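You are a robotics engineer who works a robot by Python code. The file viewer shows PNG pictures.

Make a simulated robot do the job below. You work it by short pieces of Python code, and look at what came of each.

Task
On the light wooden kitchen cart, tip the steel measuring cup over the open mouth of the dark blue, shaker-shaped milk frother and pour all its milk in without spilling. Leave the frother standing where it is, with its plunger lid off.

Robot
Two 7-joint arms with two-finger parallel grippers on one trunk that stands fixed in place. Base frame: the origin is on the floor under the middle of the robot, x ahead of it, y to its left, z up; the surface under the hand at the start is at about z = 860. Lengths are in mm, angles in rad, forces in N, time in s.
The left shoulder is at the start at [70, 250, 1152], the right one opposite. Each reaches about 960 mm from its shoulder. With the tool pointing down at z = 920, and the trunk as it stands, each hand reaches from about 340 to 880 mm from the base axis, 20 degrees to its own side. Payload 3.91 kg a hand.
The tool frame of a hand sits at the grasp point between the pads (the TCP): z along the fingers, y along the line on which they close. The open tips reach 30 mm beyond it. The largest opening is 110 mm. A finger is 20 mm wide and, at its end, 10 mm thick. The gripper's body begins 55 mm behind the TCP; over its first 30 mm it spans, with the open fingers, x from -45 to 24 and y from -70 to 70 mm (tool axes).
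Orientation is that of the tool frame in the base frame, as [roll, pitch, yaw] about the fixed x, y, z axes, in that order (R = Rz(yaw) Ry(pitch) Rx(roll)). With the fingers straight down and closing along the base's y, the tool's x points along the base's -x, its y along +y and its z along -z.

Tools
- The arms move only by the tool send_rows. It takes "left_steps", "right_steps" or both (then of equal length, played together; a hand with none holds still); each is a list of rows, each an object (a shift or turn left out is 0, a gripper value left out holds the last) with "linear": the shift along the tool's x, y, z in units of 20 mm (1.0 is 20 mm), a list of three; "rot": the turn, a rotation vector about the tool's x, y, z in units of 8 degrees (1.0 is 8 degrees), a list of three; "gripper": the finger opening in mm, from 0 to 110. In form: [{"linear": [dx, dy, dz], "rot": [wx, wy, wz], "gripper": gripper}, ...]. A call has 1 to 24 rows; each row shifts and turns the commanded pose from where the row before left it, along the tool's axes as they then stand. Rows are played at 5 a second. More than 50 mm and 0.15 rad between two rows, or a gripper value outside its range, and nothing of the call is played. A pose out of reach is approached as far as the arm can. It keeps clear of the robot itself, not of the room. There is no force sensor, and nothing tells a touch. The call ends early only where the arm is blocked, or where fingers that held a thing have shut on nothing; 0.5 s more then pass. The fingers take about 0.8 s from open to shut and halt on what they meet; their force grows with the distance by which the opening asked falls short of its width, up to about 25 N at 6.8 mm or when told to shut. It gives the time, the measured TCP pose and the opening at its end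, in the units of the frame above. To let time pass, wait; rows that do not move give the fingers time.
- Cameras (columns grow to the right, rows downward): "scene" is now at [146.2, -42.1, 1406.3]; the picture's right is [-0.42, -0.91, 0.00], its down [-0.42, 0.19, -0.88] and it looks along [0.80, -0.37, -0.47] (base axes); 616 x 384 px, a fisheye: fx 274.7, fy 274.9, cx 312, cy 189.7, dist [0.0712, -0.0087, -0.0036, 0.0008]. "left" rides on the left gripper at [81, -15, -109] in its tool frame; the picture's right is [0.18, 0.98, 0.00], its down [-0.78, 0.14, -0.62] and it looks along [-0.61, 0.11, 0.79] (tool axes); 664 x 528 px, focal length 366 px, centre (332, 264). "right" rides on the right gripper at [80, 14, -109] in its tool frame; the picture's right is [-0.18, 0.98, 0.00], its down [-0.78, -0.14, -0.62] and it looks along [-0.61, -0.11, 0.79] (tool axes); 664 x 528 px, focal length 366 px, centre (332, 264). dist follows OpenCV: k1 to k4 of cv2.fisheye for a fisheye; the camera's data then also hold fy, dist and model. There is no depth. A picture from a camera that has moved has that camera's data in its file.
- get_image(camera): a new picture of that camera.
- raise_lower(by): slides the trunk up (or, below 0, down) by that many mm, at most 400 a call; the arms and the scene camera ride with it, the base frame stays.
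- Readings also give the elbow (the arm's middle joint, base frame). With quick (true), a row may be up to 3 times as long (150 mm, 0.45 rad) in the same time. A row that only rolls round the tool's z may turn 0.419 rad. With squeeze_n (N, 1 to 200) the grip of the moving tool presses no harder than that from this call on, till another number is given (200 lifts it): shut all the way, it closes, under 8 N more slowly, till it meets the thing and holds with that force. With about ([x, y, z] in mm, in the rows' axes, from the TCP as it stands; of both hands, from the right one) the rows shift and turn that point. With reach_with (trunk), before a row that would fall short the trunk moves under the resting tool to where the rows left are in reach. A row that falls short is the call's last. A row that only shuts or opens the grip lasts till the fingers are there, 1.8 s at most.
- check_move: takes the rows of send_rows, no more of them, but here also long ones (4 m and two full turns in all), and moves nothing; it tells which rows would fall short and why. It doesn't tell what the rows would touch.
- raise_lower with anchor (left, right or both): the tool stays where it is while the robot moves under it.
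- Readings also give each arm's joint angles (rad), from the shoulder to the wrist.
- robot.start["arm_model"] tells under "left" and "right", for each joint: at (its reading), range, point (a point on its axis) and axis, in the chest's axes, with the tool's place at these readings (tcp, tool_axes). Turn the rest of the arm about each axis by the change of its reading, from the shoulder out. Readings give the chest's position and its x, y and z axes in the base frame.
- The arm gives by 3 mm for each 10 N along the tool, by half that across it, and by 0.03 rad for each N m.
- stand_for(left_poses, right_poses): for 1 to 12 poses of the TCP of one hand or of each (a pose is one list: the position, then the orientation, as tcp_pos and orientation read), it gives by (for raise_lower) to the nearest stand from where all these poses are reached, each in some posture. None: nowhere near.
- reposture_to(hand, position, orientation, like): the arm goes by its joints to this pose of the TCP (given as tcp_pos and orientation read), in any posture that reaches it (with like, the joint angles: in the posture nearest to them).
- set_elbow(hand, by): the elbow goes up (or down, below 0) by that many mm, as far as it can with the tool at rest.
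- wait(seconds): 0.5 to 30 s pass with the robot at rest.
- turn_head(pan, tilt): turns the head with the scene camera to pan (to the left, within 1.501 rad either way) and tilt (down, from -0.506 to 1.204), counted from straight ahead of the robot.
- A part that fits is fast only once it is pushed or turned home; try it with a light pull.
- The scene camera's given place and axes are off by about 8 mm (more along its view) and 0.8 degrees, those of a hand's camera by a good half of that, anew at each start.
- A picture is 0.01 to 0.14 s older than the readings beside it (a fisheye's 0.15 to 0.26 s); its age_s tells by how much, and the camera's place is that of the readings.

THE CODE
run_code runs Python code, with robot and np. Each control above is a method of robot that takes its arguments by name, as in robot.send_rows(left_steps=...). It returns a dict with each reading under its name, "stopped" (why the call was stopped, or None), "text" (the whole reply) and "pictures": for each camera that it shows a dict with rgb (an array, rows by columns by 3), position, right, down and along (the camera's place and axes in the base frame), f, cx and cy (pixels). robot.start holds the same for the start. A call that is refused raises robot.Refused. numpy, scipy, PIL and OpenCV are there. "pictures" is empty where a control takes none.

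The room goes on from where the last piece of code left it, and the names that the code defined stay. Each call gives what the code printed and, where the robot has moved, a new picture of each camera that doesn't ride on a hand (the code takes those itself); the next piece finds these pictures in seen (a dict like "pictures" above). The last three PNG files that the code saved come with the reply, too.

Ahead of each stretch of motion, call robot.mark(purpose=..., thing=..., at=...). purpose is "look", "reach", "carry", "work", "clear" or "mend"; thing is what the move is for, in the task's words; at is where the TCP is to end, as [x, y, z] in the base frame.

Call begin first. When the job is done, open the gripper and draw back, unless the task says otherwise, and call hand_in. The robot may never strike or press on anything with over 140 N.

Request:
begin()

```text
The code runs in /workdir/runs/start0.
time: 0.0
left_tcp_pos: [556.7, 205.2, 1338.9]
left_orientation: [-3.14, 0.0, -3.141]
left_gripper_width: 110.0
left_joint angles: [2.241, 0.595, -1.576, 1.4, -1.054, 2.011, -2.22]
left_elbow: [340.2, 455.0, 1365.2]
right_tcp_pos: [477.7, -279.5, 1329.5]
right_orientation: [-3.141, -0.002, -3.141]
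right_gripper_width: 109.7
right_joint angles: [-0.283, 2.468, 0.759, 1.669, -0.686, 1.705, -2.496]
right_elbow: [171.9, -487.3, 1453.7]
trunk travel left (down, up): [-587.0, 353.0]
chest position: [3.6, 0.5, 1151.6]
chest axes: [[1.0, 0.0, -0.0033], [0.0, 1.0, 0.0002], [0.0033, -0.0002, 1.0]]
head pan, tilt: [-0.428, 0.482]
at 0 s; pictures: scene
```

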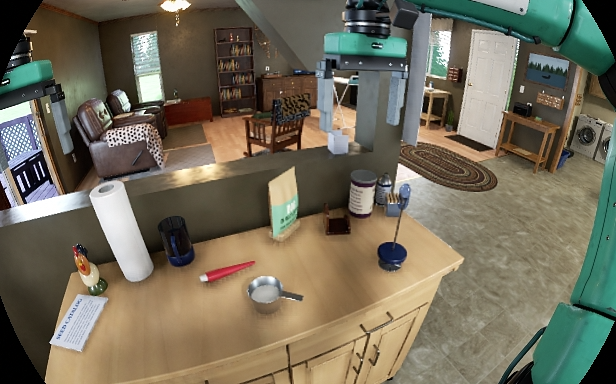

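```python
from PIL import Image
import cv2, json
print(robot.start.keys())
print(robot.start['text'])
print(robot.start['arm_model'])
P={}
for c in ['scene','left','right']:
    r=robot.get_image(camera=c)
    p=r['pictures'][c]; P[c]=p
    print(c,{k:v for k,v in p.items() if k!='rgb'})
    im=Image.fromarray(p['rgb'])
    s=3 if c=='scene' else 2
    im.resize((im.width*s,im.height*s),Image.LANCZOS).save(f'{c}0.png')
```

```text
dict_keys(['stopped', 'text', 'time', 'left_tcp_pos', 'left_orientation', 'left_gripper_width', 'left_joint angles', 'left_elbow', 'right_tcp_pos', 'right_orientation', 'right_gripper_width', 'right_joint angles', 'right_elbow', 'trunk travel left (down, up)', 'chest position', 'chest axes', 'head pan, tilt', 'pictures', 'arm_model'])
time: 0.0
left_tcp_pos: [556.7, 205.2, 1338.9]
left_orientation: [-3.14, 0.0, -3.141]
left_gripper_width: 110.0
left_joint angles: [2.241, 0.595, -1.576, 1.4, -1.054, 2.011, -2.22]
left_elbow: [340.2, 455.0, 1365.2]
right_tcp_pos: [477.7, -279.5, 1329.5]
right_orientation: [-3.141, -0.002, -3.141]
right_gripper_width: 109.7
right_joint angles: [-0.283, 2.468, 0.759, 1.669, -0.686, 1.705, -2.496]
right_elbow: [171.9, -487.3, 1453.7]
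trunk travel left (down, up): [-587.0, 353.0]
chest position: [3.6, 0.5, 1151.6]
chest axes: [[1.0, 0.0, -0.0033], [0.0, 1.0, 0.0002], [0.0033, -0.0002, 1.0]]
head pan, tilt: [-0.428, 0.482]
{'left': {'at': [2.24118, 0.59586, -1.57586, 1.39958, -1.054, 2.01044, -2.21971], 'range': [[-1.15192, 2.96706], [-0.40143, 2.56563], [-2.56563, 2.56563], [0.03491, 2.51327], [-2.86234, 2.86234], [-2.00713, 2.00713], [-3.00197, 3.00197]], 'point': [[66.2, 174.7, 0.5], [66.2, 250.3, 0.5], [143.8, 317.6, 62.4], [333.7, 458.2, 213.9], [409.6, 386.9, 273.7], [546.8, 205.8, 381.7], [547.1, 205.7, 326.7]], 'axis': [[0.0, -1.0, 0.0002], [-0.6239, 0.0002, 0.7815], [-0.6469, -0.5613, -0.5162], [0.6216, 0.004, -0.7833], [-0.5455, 0.7199, -0.4292], [0.7959, 0.6054, 0.0039], [-0.0055, 0.0008, 1.0]], 'slides': [False, False, False, False, False, False, False], 'tcp': [547.9, 205.6, 191.7], 'tool_axes': [[-1.0, -0.0013, -0.0055], [-0.0013, 1.0, -0.0008], [0.0055, -0.0008, -1.0]]}, 'right': {'at': [-0.28257, 2.46737, 0.75992, 1.66888, -0.68591, 1.70571, -2.49547], 'range': [[-1.15192, 2.96706], [-0.40143, 2.56563], [-2.56563, 2.56563], [0.03491, 2.51327], [-2.86234, 2.86234], [-2.00713, 2.00713], [-3.00197, 3.00197]], 'point': [[66.2, -174.1, 0.6], [66.2, -249.7, 0.6], [92.0, -324.6, 90.7], [168.6, -488.6, 305.3], [268.0, -429.3, 337.1], [466.9, -279.2, 372.1], [467.2, -279.2, 317.1]], 'axis': [[0.0, -1.0, 0.0002], [-0.9613, 0.0001, 0.2756], [0.2153, -0.6241, 0.7511], [-0.5375, 0.5665, 0.6247], [0.7903, 0.5967, 0.1389], [-0.6022, 0.7984, -0.0034], [0.0056, 0.0, -1.0]], 'slides': [False, False, False, False, False, False, False], 'tcp': [468.0, -279.2, 182.1], 'tool_axes': [[-1.0, -0.0001, -0.0056], [-0.0001, 1.0, 0.0], [0.0056, 0.0, -1.0]]}}
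scene {'position': array([ 146.2,  -42.1, 1406.3]), 'right': array([-0.4153, -0.9097,  0.0012]), 'down': array([-0.4241,  0.1925, -0.8849]), 'along': array([ 0.8048, -0.368 , -0.4657]), 'f': 274.7, 'cx': 312.0, 'cy': 189.7, 'fy': 274.9, 'dist': array([ 0.0712, -0.0087, -0.0036,  0.0008]), 'model': 'fisheye', 'age_s': 0.191}
left {'position': array([ 475.9,  190.3, 1447.5]), 'right': array([-1.791e-01,  9.839e-01,  5.000e-04]), 'down': array([0.7762, 0.141 , 0.6145]), 'along': array([ 0.6044,  0.1104, -0.789 ]), 'f': 365.8, 'cx': 332.0, 'cy': 264.0, 'age_s': 0.041}
right {'position': array([ 395.1, -265.2, 1436.9]), 'right': array([1.791e-01, 9.838e-01, 4.000e-04]), 'down': array([ 0.7767, -0.1417,  0.6136]), 'along': array([ 0.6037, -0.1096, -0.7896]), 'f': 365.8, 'cx': 332.0, 'cy': 264.0, 'age_s': 0.046}
at 0 s; pictures: scene0.png, left0.png, right0.png
```

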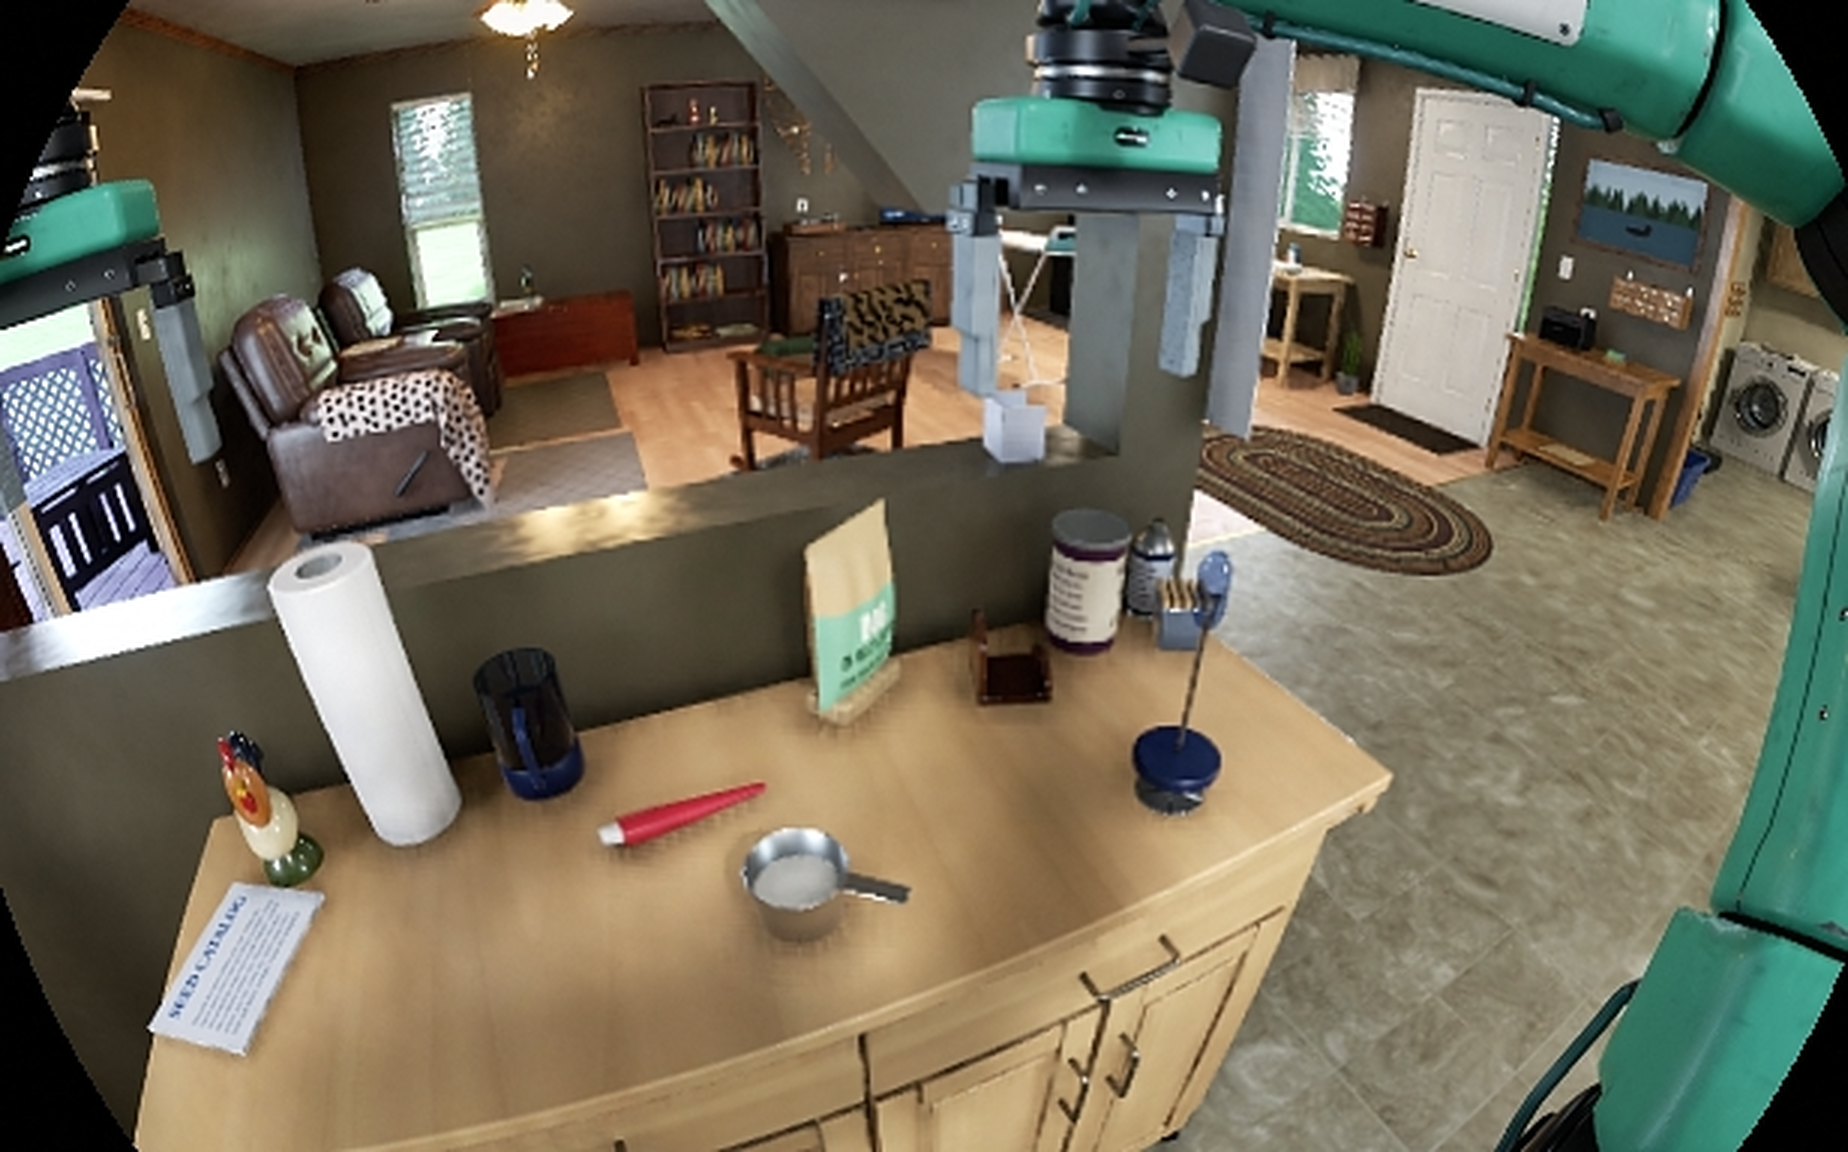

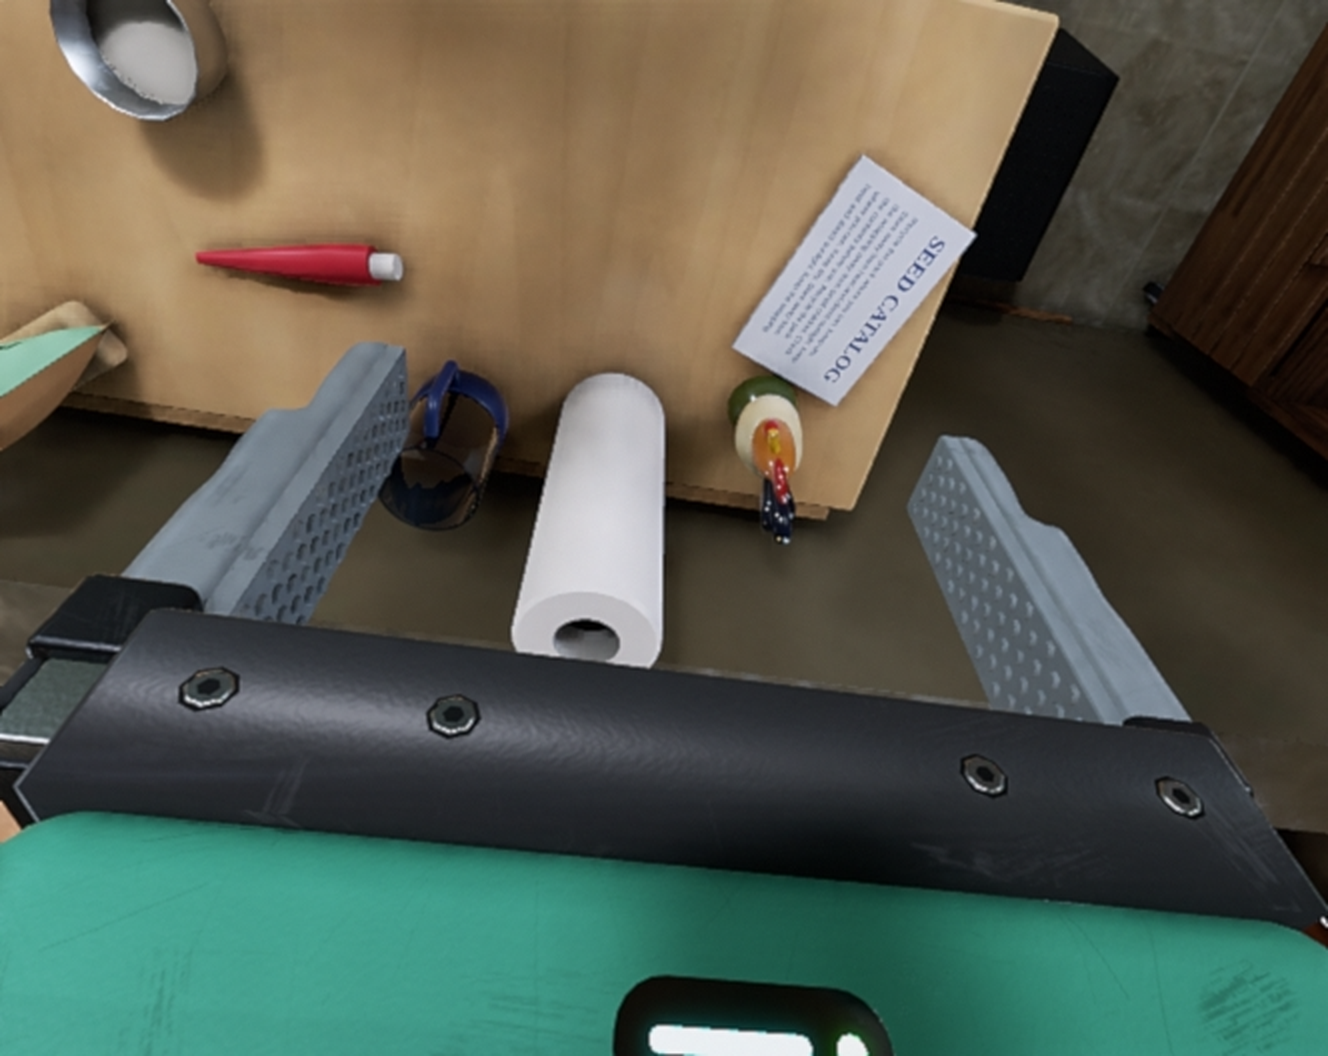

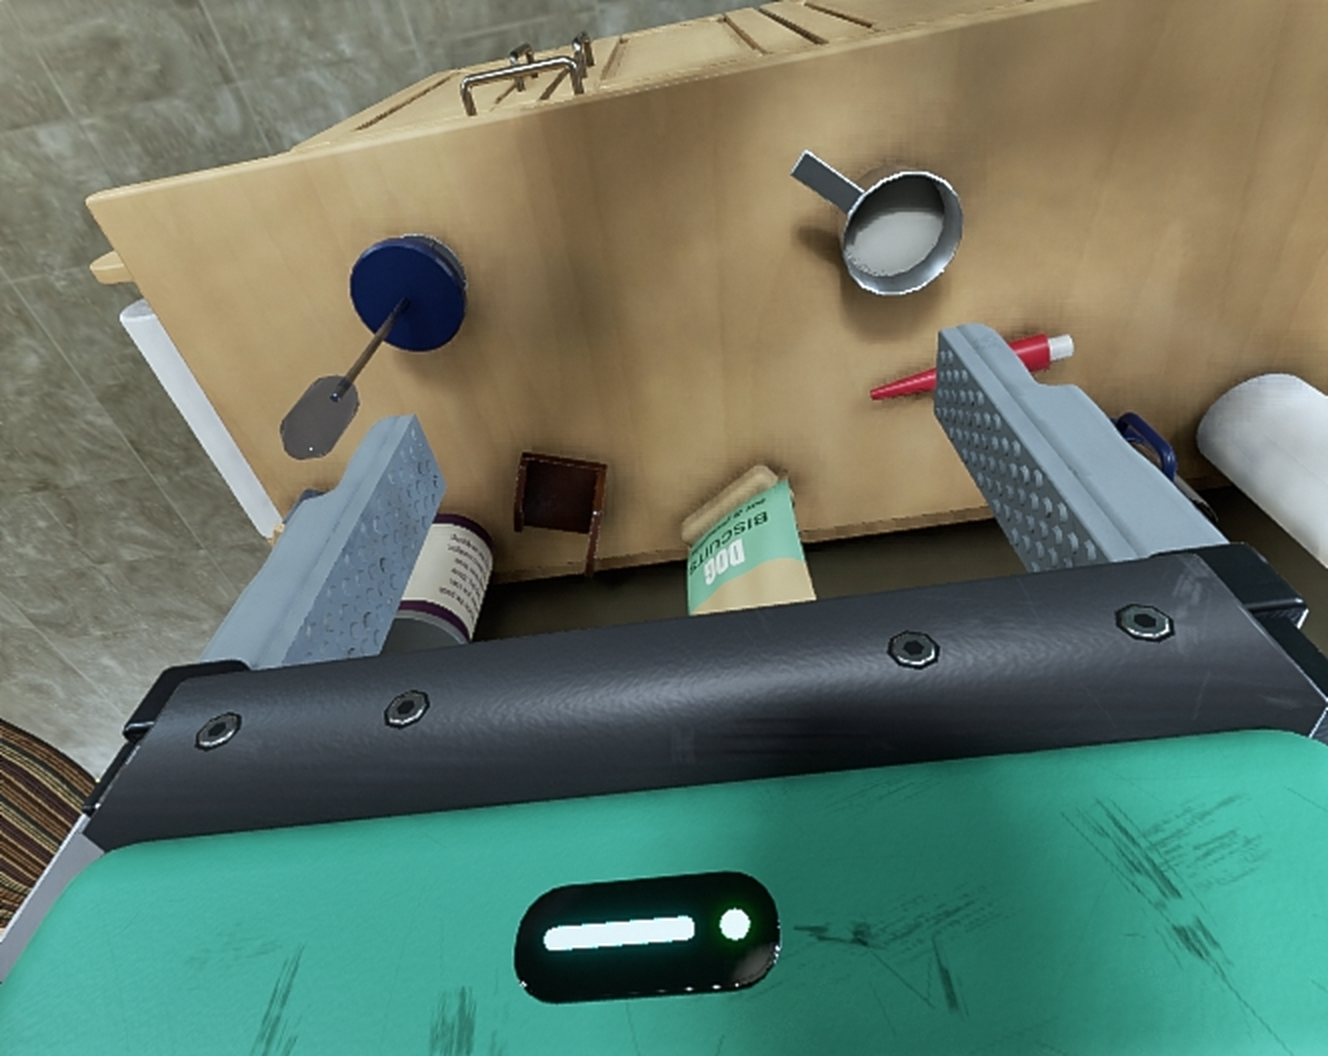

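```python
from scipy.spatial.transform import Rotation as Rot
from PIL import ImageDraw
def ray(p,u,v):
    if p.get('model')=='fisheye':
        K=np.array([[p['f'],0,p['cx']],[0,p['fy'],p['cy']],[0,0,1.]])
        x,y=cv2.fisheye.undistortPoints(np.array([[[u,v]]],float),K,np.array(p['dist'],float))[0,0]
    else:
        x=(u-p['cx'])/p['f'];y=(v-p['cy'])/p['f']
    d=np.array(p['right'])*x+np.array(p['down'])*y+np.array(p['along'])
    return np.array(p['position'],float),d/np.linalg.norm(d)
def proj(p,X):
    X=np.atleast_2d(np.array(X,float))-p['position']
    c=np.stack([X@p['right'],X@p['down'],X@p['along']],1)
    if p.get('model')=='fisheye':
        r=np.hypot(c[:,0],c[:,1]);th=np.arctan2(r,c[:,2]);k=p['dist']
        td=th*(1+k[0]*th**2+k[1]*th**4+k[2]*th**6+k[3]*th**8)
        return np.stack([p['cx']+p['f']*td*c[:,0]/r,p['cy']+p['fy']*td*c[:,1]/r],1)
    return np.stack([p['cx']+p['f']*c[:,0]/c[:,2],p['cy']+p['f']*c[:,1]/c[:,2]],1)
def onz(p,u,v,z):
    o,d=ray(p,u,v);return o+d*(z-o[2])/d[2]
def tri(*obs):
    A=np.zeros((3,3));b=np.zeros(3);rs=[]
    for p,u,v in obs:
        o,d=ray(p,u,v);M=np.eye(3)-np.outer(d,d);A+=M;b+=M@o;rs.append((o,M))
    X=np.linalg.solve(A,b)
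    return X.round(1),[round(float(np.linalg.norm(M@(X-o))),1) for o,M in rs]
def crop(p,x0,y0,x1,y1,s,name=None,pts=None,grid=10,gamma=1.0):
    a=p['rgb']
    if gamma!=1: a=(255*(a/255.)**gamma).astype(np.uint8)
    im=Image.fromarray(a).crop((x0,y0,x1,y1)).resize(((x1-x0)*s,(y1-y0)*s),Image.BICUBIC)
    d=ImageDraw.Draw(im)
    if grid:
        for x in range((x0//grid+1)*grid,x1,grid):
            X=(x-x0+.5)*s;d.line([(X,0),(X,8)],fill='yellow');d.text((X+2,8),str(x),fill='yellow')
        for y in range((y0//grid+1)*grid,y1,grid):
            Y=(y-y0+.5)*s;d.line([(0,Y),(8,Y)],fill='yellow');d.text((10,Y-4),str(y),fill='yellow')
    if pts is not None:
        for uv,col in pts:
            for u,v in uv:
                X=(u-x0+.5)*s;Y=(v-y0+.5)*s;d.ellipse([X-1.5,Y-1.5,X+1.5,Y+1.5],fill=col)
    if name: im.save(name)
    return im
def side(ims,name):
    W=sum(i.width for i in ims);H=max(i.height for i in ims)
    o=Image.new('RGB',(W,H));x=0
    for i in ims:o.paste(i,(x,0));x+=i.width
    o.save(name)
side([crop(P['scene'],145,205,210,275,10,gamma=.6),crop(P['left'],180,170,270,275,8,gamma=.6)],'a.png')
side([crop(P['scene'],238,265,312,322,10),crop(P['right'],385,65,490,160,8)],'b.png')
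crop(P['left'],10,0,130,80,8,'c.png')
```

```text
at 0 s; pictures: a.png, b.png, c.png
```

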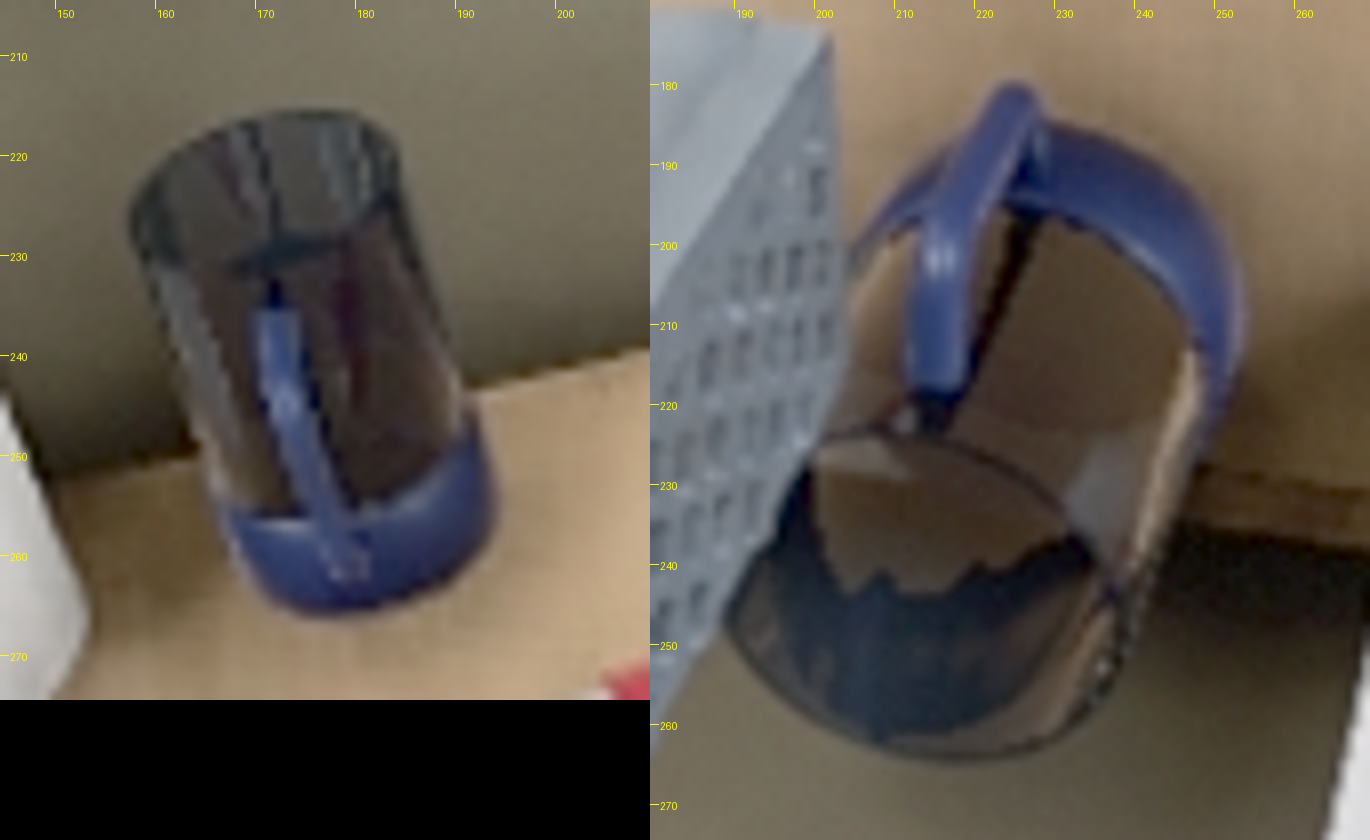

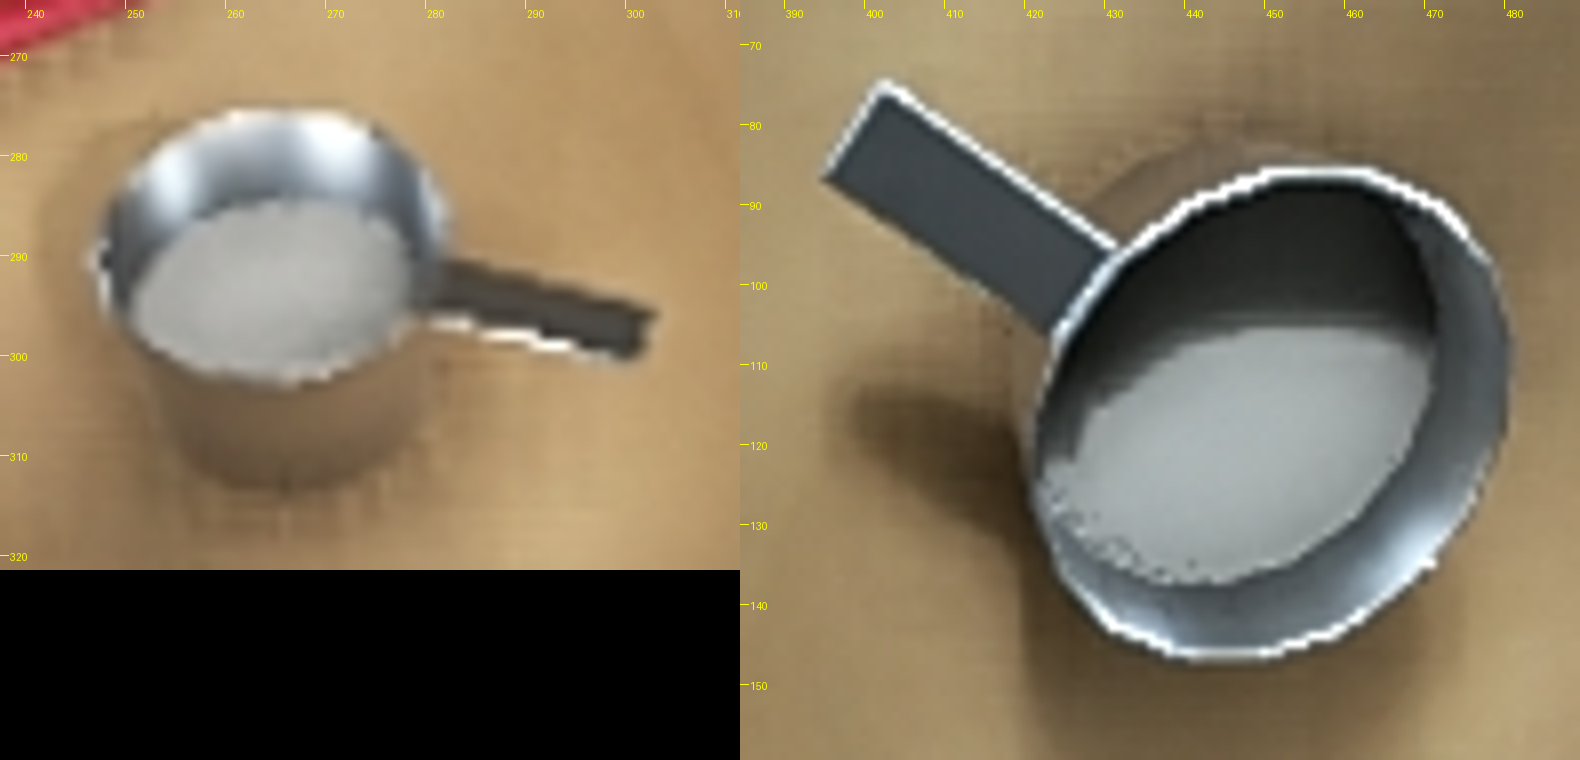

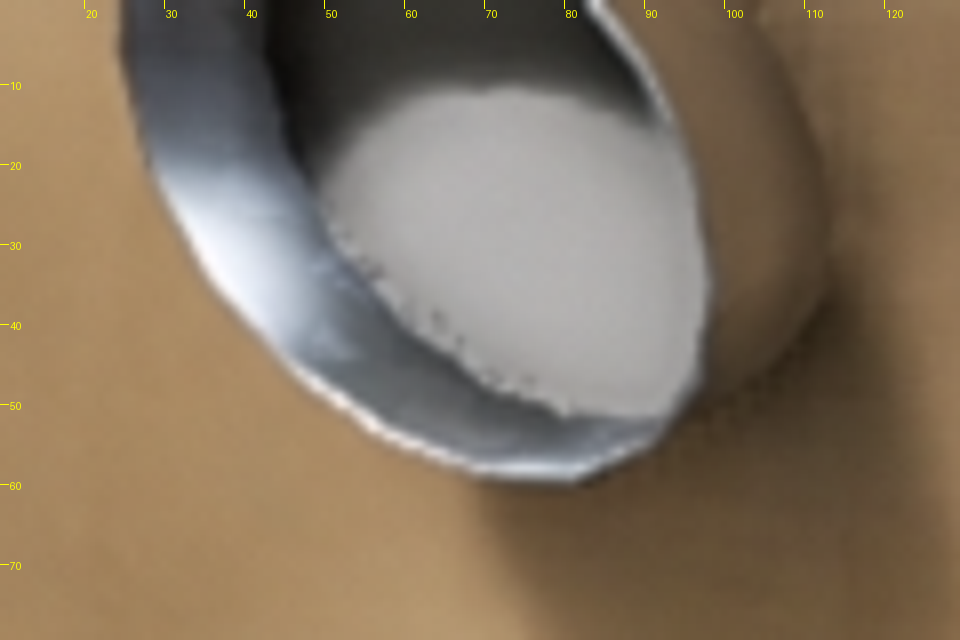

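```python
from scipy.optimize import least_squares
def cp(pts,x0,y0,s,xo=0): return [(x0+(X-xo)/s-.5,y0+Y/s-.5) for X,Y in pts]
cs=cp([(92,262),(110,200),(170,140),(250,110),(330,113),(400,150),(445,220),(400,330),(320,378),(240,378),(170,360),(115,315)],238,265,10)
cr=cp([(1300,170),(1380,175),(1450,210),(1495,270),(1511,360),(1490,460),(1435,565),(1340,635),(1230,660),(1130,635),(1060,570),(1033,470),(1055,335),(1115,255),(1200,197)],385,65,8,740)
cl=cp([(120,50),(150,170),(210,280),(295,370),(380,435),(480,473),(575,480),(655,445),(703,380),(712,280),(690,150),(650,60),(600,5)],10,0,8)
fs=cp([(130,215),(160,165),(220,125),(310,110),(370,122),(398,165),(370,220),(300,252),(220,268),(160,258)],145,205,10)
fl=cp([(725,620),(770,690),(860,742),(960,760),(1050,742),(1110,690),(1125,620),(1085,545),(1020,475),(940,437),(870,430),(820,445)],180,170,8,650)
def fitc(obs,x0,z=None):
    def f(x):
        zz=x[2] if z is None else z
        return np.concatenate([[np.linalg.norm(onz(p,u,v,zz)[:2]-x[:2])-x[3] for u,v in pts] for p,pts in obs])
    s=least_squares(f,x0);return s.x.round(1),np.sqrt(np.mean(s.fun**2)).round(2)
S,L,Rr=P['scene'],P['left'],P['right']
print('cup all',fitc([(S,cs),(Rr,cr),(L,cl)],[550,-100,920,40]))
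print('cup LR',fitc([(Rr,cr),(L,cl)],[550,-100,920,40]))
print('cup SR',fitc([(Rr,cr),(S,cs)],[550,-100,920,40]))
print('cup SL',fitc([(L,cl),(S,cs)],[550,-100,920,40]))
print('fr',fitc([(S,fs),(L,fl)],[800,0,1000,40]))
for z in [970,985,1000,1015]:
    print(z,fitc([(S,fs)],[800,0,1000,40],z),fitc([(L,fl)],[800,0,1000,40],z))
h=lambda X,Y:(X/2-.5,Y/2-.5); t=lambda X,Y:(X/3-.5,Y/3-.5)
print('handle end',tri((S,*cp([(657,313)],238,265,10)[0]),(Rr,*cp([(822,177)],385,65,8,740)[0])),tri((S,*cp([(635,360)],238,265,10)[0]),(Rr,*cp([(882,82)],385,65,8,740)[0])))
print('red tip',tri((S,*t(766,788)),(L,*h(196,258)),(Rr,*h(871,394))),tri((L,*h(196,258)),(Rr,*h(871,394))))
print('red cap',tri((S,*t(601,836)),(L,*h(402,267)),(Rr,*h(1072,345))),tri((L,*h(402,267)),(Rr,*h(1072,345))))
for a,b in [((234,883),(836,404)),((325,893),(733,346)),((244,1053),(865,155)),((149,1027),(976,236))]:
    print('paper',tri((S,*t(*a)),(L,*h(*b))))
print('towel top',tri((S,*t(320,567)),(L,*h(587,638))))
print('bag top',onz(S,*t(884,500),1080),onz(S,*t(806,548),1080))
print('bag base',onz(S,*t(850,700),860),onz(Rr,*h(740,505),860))
print('lid',tri((S,*t(1180,745)),(Rr,*h(405,303))),tri((S,*t(1218,552)),(Rr,*h(300,455))))
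for uv in [(60,400),(500,465),(850,508),(1057,18)]: print('edge',onz(L,*h(*uv),860))
for uv in [(88,200),(1050,5),(500,575),(990,510)]: print('edge',onz(Rr,*h(*uv),860))
```

```text
cup all (array([ 575.7, -125.5,  920.6,   41.5]), np.float64(5.82))
cup LR (array([ 575.2, -129.1,  907.2,   41.9]), np.float64(0.65))
cup SR (array([ 572. , -128.6,  928.8,   41.3]), np.float64(5.82))
cup SL (array([ 572.9, -116.9,  932.2,   40.2]), np.float64(2.76))
fr (array([ 807.6,   71.4, 1011.8,   37.4]), np.float64(3.08))
970 (array([879.9,  79.1, 921.8,  41.8]), np.float64(1.15)) (array([ 837.9,   64.3, 1013.1,   39.8]), np.float64(0.77))
985 (array([ 854.7,   74.9, 1019.8,   40.4]), np.float64(1.11)) (array([ 826.6,   68.3, 1158.3,   38.5]), np.float64(0.75))
1000 (array([ 829.5,   70.8, 1039.1,   38.9]), np.float64(1.07)) (array([ 815.2,   72.2, 1020. ,   37.3]), np.float64(0.72))
1015 (array([ 804.3,   66.6, 1002.5,   37.5]), np.float64(1.03)) (array([ 803.8,   76.2, 1000.2,   36. ]), np.float64(0.7))
handle end (array([ 521.1, -199.5,  924.4]), [6.8, 6.8]) (array([ 508.5, -189.2,  926.9]), [7.1, 7.1])
red tip (array([ 721.8, -136.6,  872.6]), [9.6, 3.0, 9.3]) (array([ 724.6, -141.1,  857.7]), [1.6, 1.6])
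red cap (array([698.6,  21.3, 884.1]), [10.6, 6.1, 9.0]) (array([701.6,  21. , 866.4]), [0.6, 0.6])
paper (array([743.5, 385. , 893.1]), [1.8, 1.8])
paper (array([711. , 286.3, 889. ]), [3.3, 3.3])
paper (array([559.1, 345.5, 880.9]), [3.1, 3.1])
paper (array([595.2, 444.5, 885.6]), [2.4, 2.4])
towel top (array([ 792.9,  200. , 1150.4]), [2.2, 2.2])
bag top [ 873.02633977 -314.40520737 1080.        ] [ 799.00725217 -209.98711895 1080.        ]
bag base [ 851.28985133 -258.45757676  860.        ] [ 820.16192079 -268.11928846  860.        ]
lid (array([ 548.8, -466.7,  948.8]), [6.9, 6.9]) (array([ 552. , -468.6, 1135.3]), [4.7, 4.7])
edge [ 878.77851584 -286.17205359  860.        ]
edge [878.00723621 103.98289451 860.        ]
edge [866.95173653 449.00870014 860.        ]
edge [459.6365432  450.34696672 860.        ]
edge [ 456.35172402 -709.99650832  860.        ]
edge [461.597239   -25.96149971 860.        ]
edge [ 865.26461373 -526.6404035   860.        ]
edge [870.09012309 -28.01299065 860.        ]
at 0 s; pictures: none, as the robot has not moved
```

```python
def Rm(o): return Rot.from_euler('xyz',o).as_matrix()
st=robot.start
def fingerpts(pos,ori,w):
    R=Rm(ori);o=[]
    for s in (-1,1):
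        for x in (-10,10):
            for z in np.arange(-40,31,5): o.append([x,s*w/2,z])
            o.append([x,s*(w/2+10),30])
    return np.array(pos)+np.array(o)@R.T
fr=fingerpts(st['right_tcp_pos'],st['right_orientation'],110);flp=fingerpts(st['left_tcp_pos'],st['left_orientation'],110)
side([crop(S,305,60,420,140,8,pts=[(proj(S,fr),'red')]),crop(S,35,85,90,165,8,pts=[(proj(S,flp),'red')])],'a.png')
side([crop(Rr,120,190,240,340,6,pts=[(proj(Rr,fr),'red')]),crop(Rr,450,145,590,300,6,pts=[(proj(Rr,fr),'red')])],'b.png')
side([crop(L,90,160,220,320,6,pts=[(proj(L,flp),'red')]),crop(L,440,205,570,365,6,pts=[(proj(L,flp),'red')])],'c.png')
```

```text
at 0 s; pictures: a.png, b.png, c.png
```

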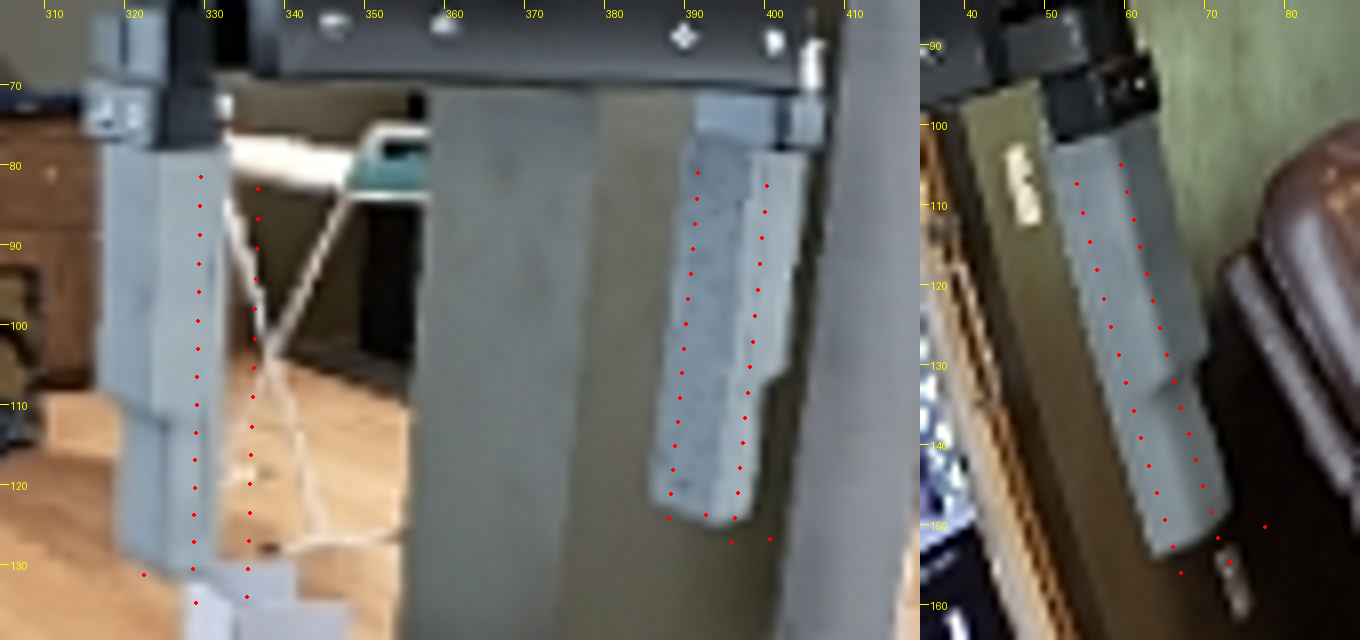

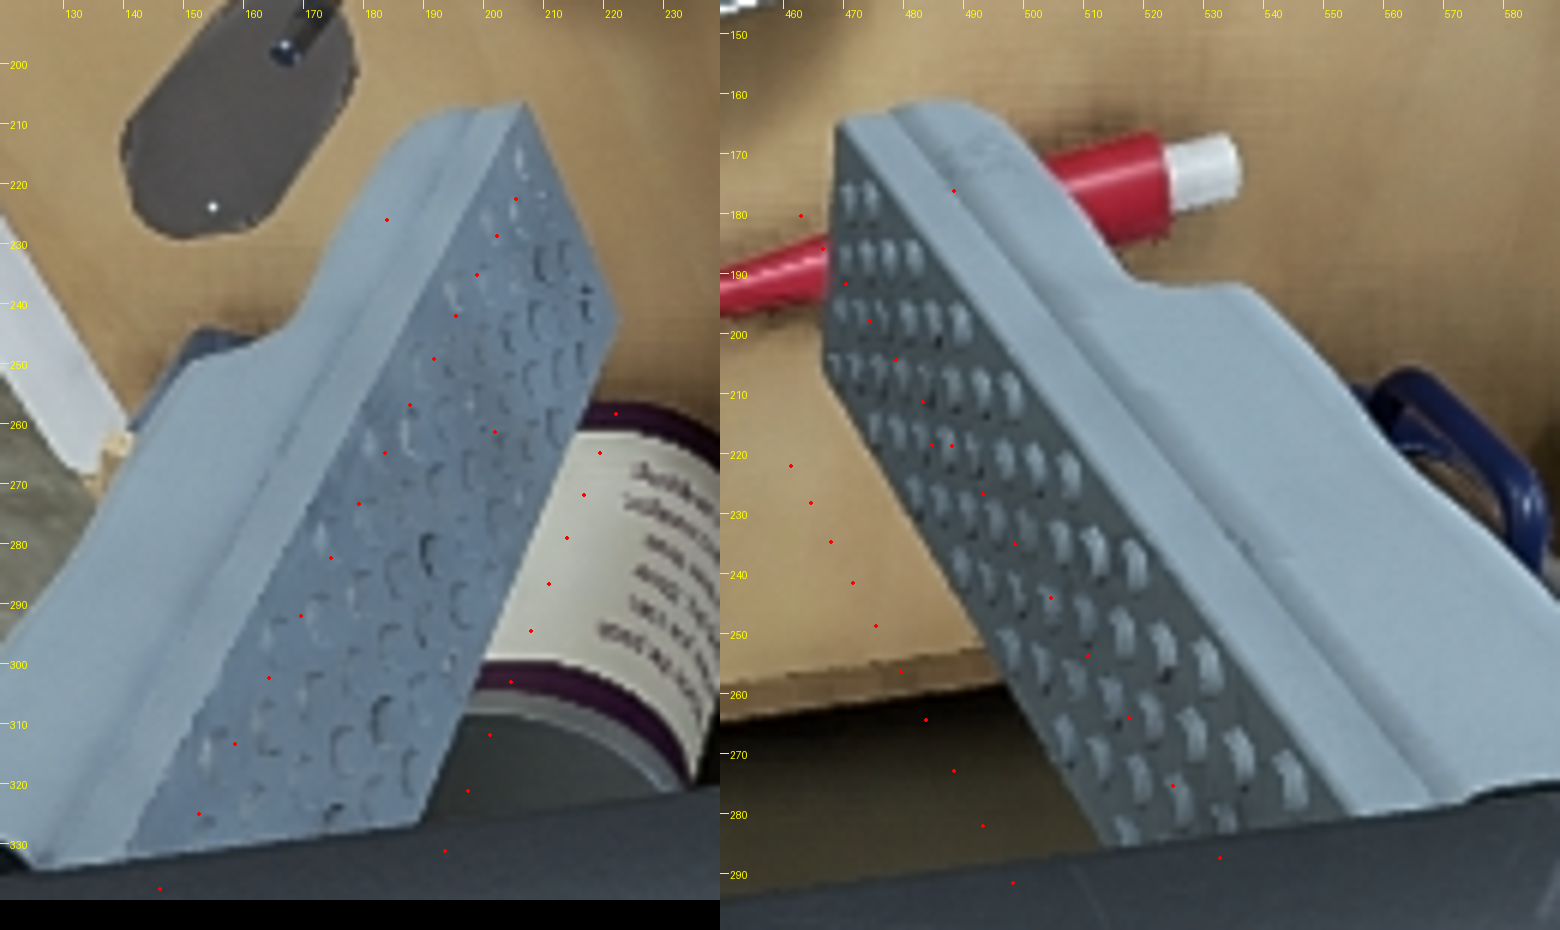

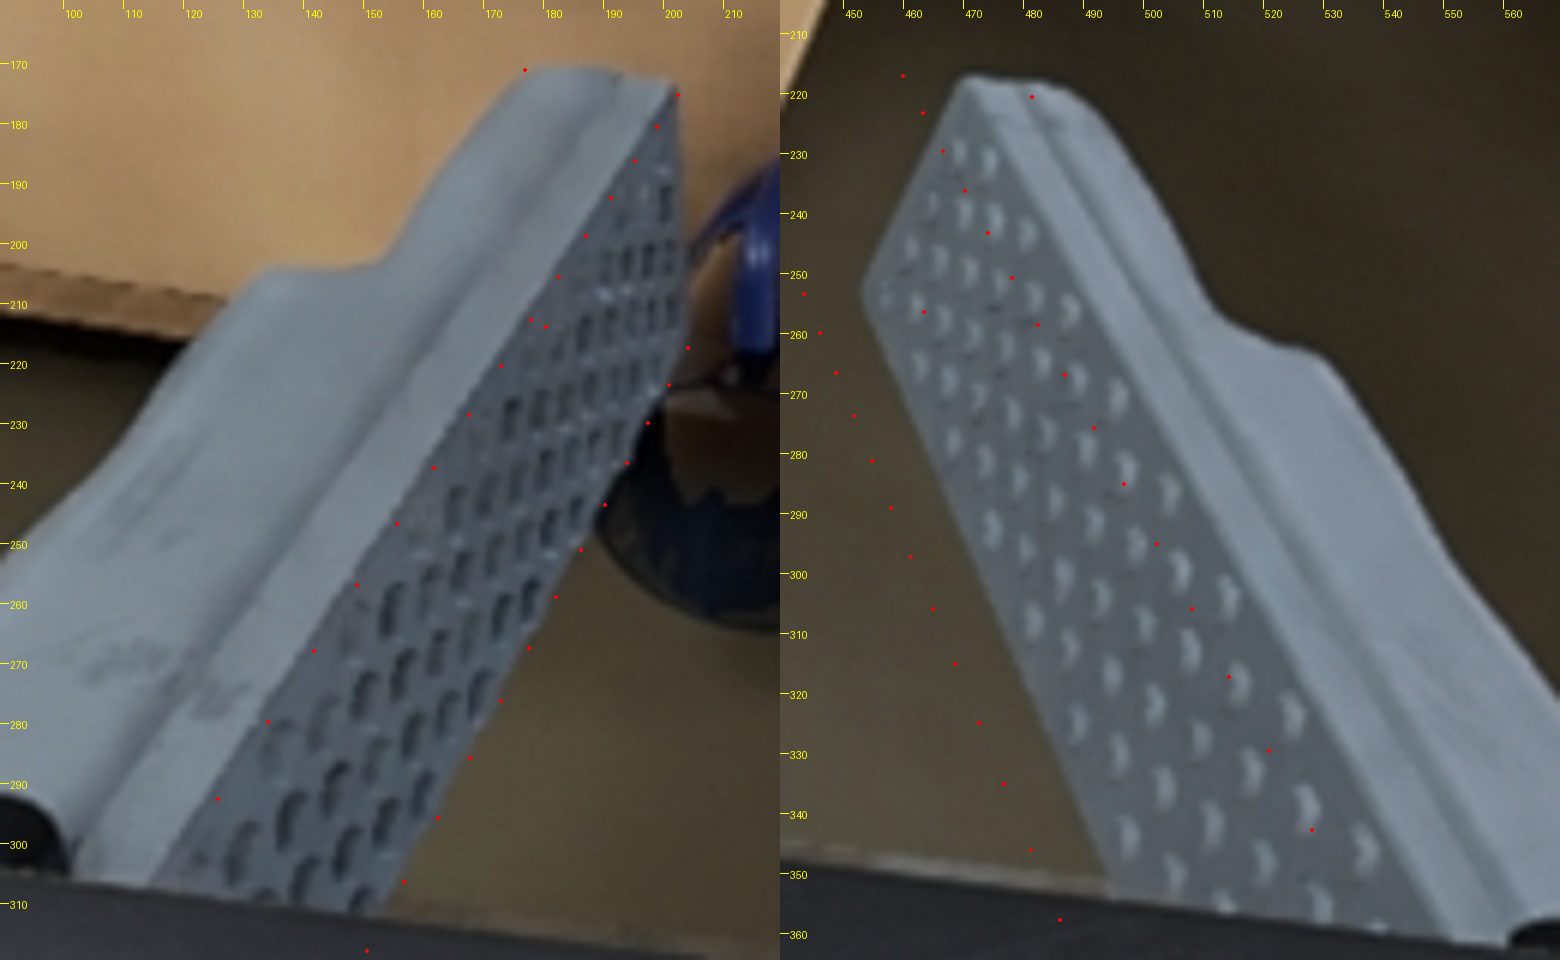

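```python
def tagpic(p,cam,r):
    p=dict(p);p['cam']=cam
    for k in ('position','right','down','along'): p[k]=np.array(p[k],float)
    p['T']={s:(np.array(r[s+'_tcp_pos'],float),Rm(r[s+'_orientation'])) for s in ('left','right')}
    return p
S=tagpic(P['scene'],'scene',st);L=tagpic(P['left'],'left',st);Rr=tagpic(P['right'],'right',st)
def corr(p,e):
    q=dict(p);C=np.stack([p['right'],p['down'],p['along']],1)
    q['position']=p['position']+C@e[:3]
    C=C@Rot.from_rotvec(np.radians(e[3:])).as_matrix()
    q['right'],q['down'],q['along']=C.T
    return q
padR=dict(c=[((1,-1),cp([(525,101)],120,190,6)[0]),((-1,-1),cp([(620,320)],120,190,6)[0]),((1,1),cp([(838,122)],450,145,6,720)[0]),((-1,1),cp([(822,367)],450,145,6,720)[0])],
          e=[((1,-1),cp([(125,852)],120,190,6)[0]),((-1,-1),cp([(418,823)],120,190,6)[0]),((1,1),cp([(1355,815)],450,145,6,720)[0]),((-1,1),cp([(1108,847)],450,145,6,720)[0])])
padL=dict(c=[((1,-1),cp([(677,86)],90,160,6)[0]),((-1,-1),cp([(690,338)],90,160,6)[0]),((1,1),cp([(965,77)],440,205,6,780)[0]),((-1,1),cp([(860,292)],440,205,6,780)[0])],
          e=[((1,-1),cp([(148,885)],90,160,6)[0]),((-1,-1),cp([(375,915)],90,160,6)[0]),((1,1),cp([(1455,940)],440,205,6,780)[0]),((-1,1),cp([(1115,895)],440,205,6,780)[0])])
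scrR=[h(*a) for a in [(218,731),(407,709),(913,649),(1145,622)]]
scrL=[h(*a) for a in [(209,688),(453,715),(984,775),(1180,797)]]
scrS=cp([(775,42),(684,36),(443,25),(333,20)],305,60,8)
pts={'h1':[(S,*cp([(657,313)],238,265,10)[0]),(Rr,*cp([(822,177)],385,65,8,740)[0])],
'h2':[(S,*cp([(635,360)],238,265,10)[0]),(Rr,*cp([(882,82)],385,65,8,740)[0])],
'redtip':[(S,*t(766,788)),(L,*h(196,258)),(Rr,*h(871,394))],
'redcap':[(S,*t(601,836)),(L,*h(402,267)),(Rr,*h(1072,345))],
'towel':[(S,*t(320,567)),(L,*h(587,638))],
'lid':[(S,*t(1180,745)),(Rr,*h(405,303))],
'corner':[(S,*t(1392,775)),(Rr,*h(86,199))],
'cornerL':[(S,*t(214,819)),(L,*h(853,510))]}
for i,(a,b) in enumerate([((234,883),(836,404)),((325,893),(733,346)),((244,1053),(865,155)),((149,1027),(976,236))]):
    pts[f'paper{i}']=[(S,*t(*a)),(L,*h(*b))]
ontable=['paper0','paper1','paper2','paper3','corner','cornerL']
circs={'cup':([(S,cs),(Rr,cr),(L,cl)],[575,-125,915,41]),'fr':([(S,fs),(L,fl)],[815,72,1000,37])}
def BA():
    names=list(pts);cn=list(circs)
    x0=np.concatenate([np.zeros(18),[10,55,30,860],[15,-58,-50,-29,29,50]]+[tri(*pts[n])[0] for n in names]+[circs[n][1] for n in cn])
    def unpack(x):
        E={'scene':x[:6],'left':x[6:12],'right':x[12:18]}
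        X=dict(zip(names,x[28:28+3*len(names)].reshape(-1,3)));C=dict(zip(cn,x[28+3*len(names):].reshape(-1,4)))
        return E,X,C
    def f(x):
        E,X,C=unpack(x);a,g,tz,zt=x[18:22];r=[];cache={}
        def c(p):
            if id(p) not in cache: cache[id(p)]=corr(p,E[p['cam']])
            return cache[id(p)]
        r+=list(E['scene']/[5,5,9,.5,.5,.5])+list(E['left']/[3,3,5,.3,.3,.3])+list(E['right']/[3,3,5,.3,.3,.3])
        r+=[(a-10)/.5,(g-55)/.5,(tz-30)/.7,(zt-860)/4]
        for p,pad,s,scr in ((Rr,padR,'right',scrR),(L,padL,'left',scrL)):
            T,R=p['T'][s];q=c(p)
            for (sx,sy),uv in pad['c']: r+=list((proj(q,T+R@[sx*a,sy*g,tz])[0]-uv)/.8)
            for (sx,sy),uv in pad['e']:
                A,B=proj(q,[T+R@[sx*a,sy*g,tz],T+R@[sx*a,sy*g,-30]]);n=np.array([B[1]-A[1],A[0]-B[0]]);r.append(n@(uv-A)/np.linalg.norm(n)/.8)
            for i,uv in enumerate(scr): r+=list((proj(q,T+R@[x[22],x[24+i],x[23]])[0]-uv)/1.0)
        T,R=S['T']['right']
        for i,uv in enumerate(scrS): r+=list((proj(c(S),T+R@[x[22],x[24+i],x[23]])[0]-uv)/.7)
        r+=list((proj(c(S),T+R@[-a,-g,tz])[0]-cp([(650,501)],305,60,8)[0])/.7)
        T,R=S['T']['left']
        r+=list((proj(c(S),T+R@[a,-g,tz])[0]-cp([(1157,558)],35,85,8,920)[0])/.7)
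        for n in names:
            for p,u,v in pts[n]: r+=list((proj(c(p),X[n])[0]-[u,v])/.8)
            if n in ontable: r.append((X[n][2]-zt)/1.5)
        for n in cn:
            for p,pp in circs[n][0]:
                q=c(p);cc=C[n]
                W=np.array([onz(q,u,v,cc[2]) for u,v in pp]);an=np.arctan2(W[:,1]-cc[1],W[:,0]-cc[0])
                F=lambda an:proj(q,np.stack([cc[0]+cc[3]*np.cos(an),cc[1]+cc[3]*np.sin(an),0*an+cc[2]],1))
                A=F(an);B=F(an+.01)-A;B/=np.linalg.norm(B,axis=1)[:,None];D=np.array(pp)-A
                r+=list((D[:,0]*B[:,1]-D[:,1]*B[:,0])/.8)
        return np.array(r)
    s=least_squares(f,x0,loss='soft_l1',x_scale='jac')
    E,X,C=unpack(s.x)
    sd=np.sqrt(np.diag(np.linalg.inv(s.jac.T@s.jac)));_,Xs,Cs=unpack(sd)
    print('rms',np.sqrt(np.mean(s.fun**2)).round(2),'max',np.abs(s.fun).max().round(1),s.x[18:28].round(1))
    for k in E: print(k,E[k].round(2))
    for k in X: print(k,X[k].round(1),Xs[k].round(1))
    for k in C: print(k,C[k].round(1),Cs[k].round(1))
    return E,X,C
E,X,C=BA()
```

```text
rms 0.49 max 2.3 [  9.7  55.9  30.1 861.4  23.4 -64.3 -46.  -25.3  25.   45.8]
scene [ 1.99 -3.05  0.74 -0.94  0.46 -0.29]
left [-1.44 -1.03  3.64 -0.32 -0.24 -0.12]
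right [-3.    6.85 -0.21 -0.07  0.56 -0.3 ]
h1 [ 526.5 -202.9  909. ] [2.1 1.2 4.4]
h2 [ 513.2 -192.5  911.9] [2.  1.2 4.3]
redtip [ 726.8 -139.8  865.3] [2.6 1.5 3.7]
redcap [702.5  20.5 876.6] [2.4 1.4 3.5]
towel [ 810.7  199.6 1133.7] [4.4 1.3 3.7]
lid [ 561.8 -485.3  922.1] [2.8 3.2 5.9]
corner [ 465.9 -712.8  861.4] [2.1 3.5 3.1]
cornerL [871.8 447.9 861.2] [3.8 2.9 3.2]
paper0 [762.3 393.8 861.6] [2.9 2.4 3.2]
paper1 [725.4 290.  861.5] [2.7 1.9 3.1]
paper2 [565.2 349.2 861.1] [2.  1.9 3. ]
paper3 [604.  452.8 861.5] [2.2 2.4 3.1]
cup [ 579.3 -128.5  911.8   41.6] [1.6 0.9 2.4 0.3]
fr [829.8  65.7 985.8  38.6] [2.7 1.4 3.1 0.5]
at 0 s; pictures: none, as the robot has not moved
```

```python
Sc,Lc,Rc=corr(S,E['scene']),corr(L,E['left']),corr(Rr,E['right'])
led=[(Sc,*t(*a)) for a in [(0,683),(400,575),(700,512),(1120,455)]]+[(Lc,*h(*a)) for a in [(0,578),(700,665),(1328,745)]]
def fl_(x): return [ (lambda W:W[0]-x[0]-x[2]*W[1])(onz(p,u,v,x[1])) for p,u,v in led]
s=least_squares(fl_,[900,1080,0]);print('ledge',s.x.round(3),s.fun.round(1))
for uv in [(60,400),(500,465),(850,508),(1057,18)]: print('edge',onz(Lc,*h(*uv),861).round())
for uv in [(88,200),(1050,5),(500,575),(990,510)]: print('edge',onz(Rc,*h(*uv),861).round())
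for a in [(822,177),(882,82),(1118,248),(1053,335)]: print('handle',onz(Rc,*cp([a],385,65,8,740)[0],911).round(1))
def circ(x,y,z,r,n=40):
    a=np.linspace(0,2*np.pi,n,endpoint=False);return np.stack([x+r*np.cos(a),y+r*np.sin(a),0*a+z],1)
mr=cp([(1390,200),(1425,260),(1438,340),(1420,430),(1370,510),(1290,565),(1200,585),(1110,565)],385,65,8,740)
ml=cp([(265,40),(285,140),(330,235),(410,325),(490,385),(570,413),(650,418)],10,0,8)
ms=cp([(133,305),(165,245),(230,207),(310,198),(375,215),(410,270)],238,265,10)
print('milk',fitc([(Sc,ms),(Rc,mr),(Lc,ml)],[579,-128,890,38]))
bs=cp([(180,450),(230,483),(290,490),(360,472),(410,425)],238,265,10);bl=cp([(780,60),(820,160),(828,270),(780,350)],10,0,8)
print('base',fitc([(Sc,bs),(Lc,bl)],[579,-128,861,35]))
G=np.vstack([circ(*C['cup']),circ(*C['fr']),circ(*C['fr'][:2],861,41),circ(*X['towel'],52),circ(*X['towel'][:2],861,52)])
crop(Sc,70,160,320,330,5,'a.png',pts=[(proj(Sc,G),'red')],gamma=.7)
crop(Lc,0,0,360,340,4,'b.png',pts=[(proj(Lc,G),'red')],gamma=.7,grid=20)
print('fr handle',tri((Sc,*cp([(285,400)],145,205,10)[0]),(Lc,*cp([(942,258)],180,170,8,650)[0])),tri((Sc,*cp([(277,310)],145,205,10)[0]),(Lc,*cp([(935,390)],180,170,8,650)[0])))
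```

```text
ledge [ 8.949220e+02  1.068941e+03 -5.000000e-03] [-22.4  12.8  22.  -16.3  -1.4   0.4   4.9]
edge [ 883. -290.  861.]
edge [882. 101. 861.]
edge [871. 444. 861.]
edge [465. 445. 861.]
edge [ 467. -712.  861.]
edge [465. -25. 861.]
edge [ 876. -525.  861.]
edge [878. -22. 861.]
handle [ 526.  -203.1  911. ]
handle [ 513.3 -192.5  911. ]
handle [ 545.6 -154.4  911. ]
handle [ 557.9 -165.5  911. ]
milk (array([ 579.6, -127.6,  887.1,   35.9]), np.float64(0.86))
base (array([ 579.8, -127.4,  857.8,   33. ]), np.float64(0.22))
fr handle (array([766.8,  66.1, 960.4]), [1.8, 1.8]) (array([789.6,  65.9, 972. ]), [0.1, 0.1])
at 0 s; pictures: a.png, b.png
```

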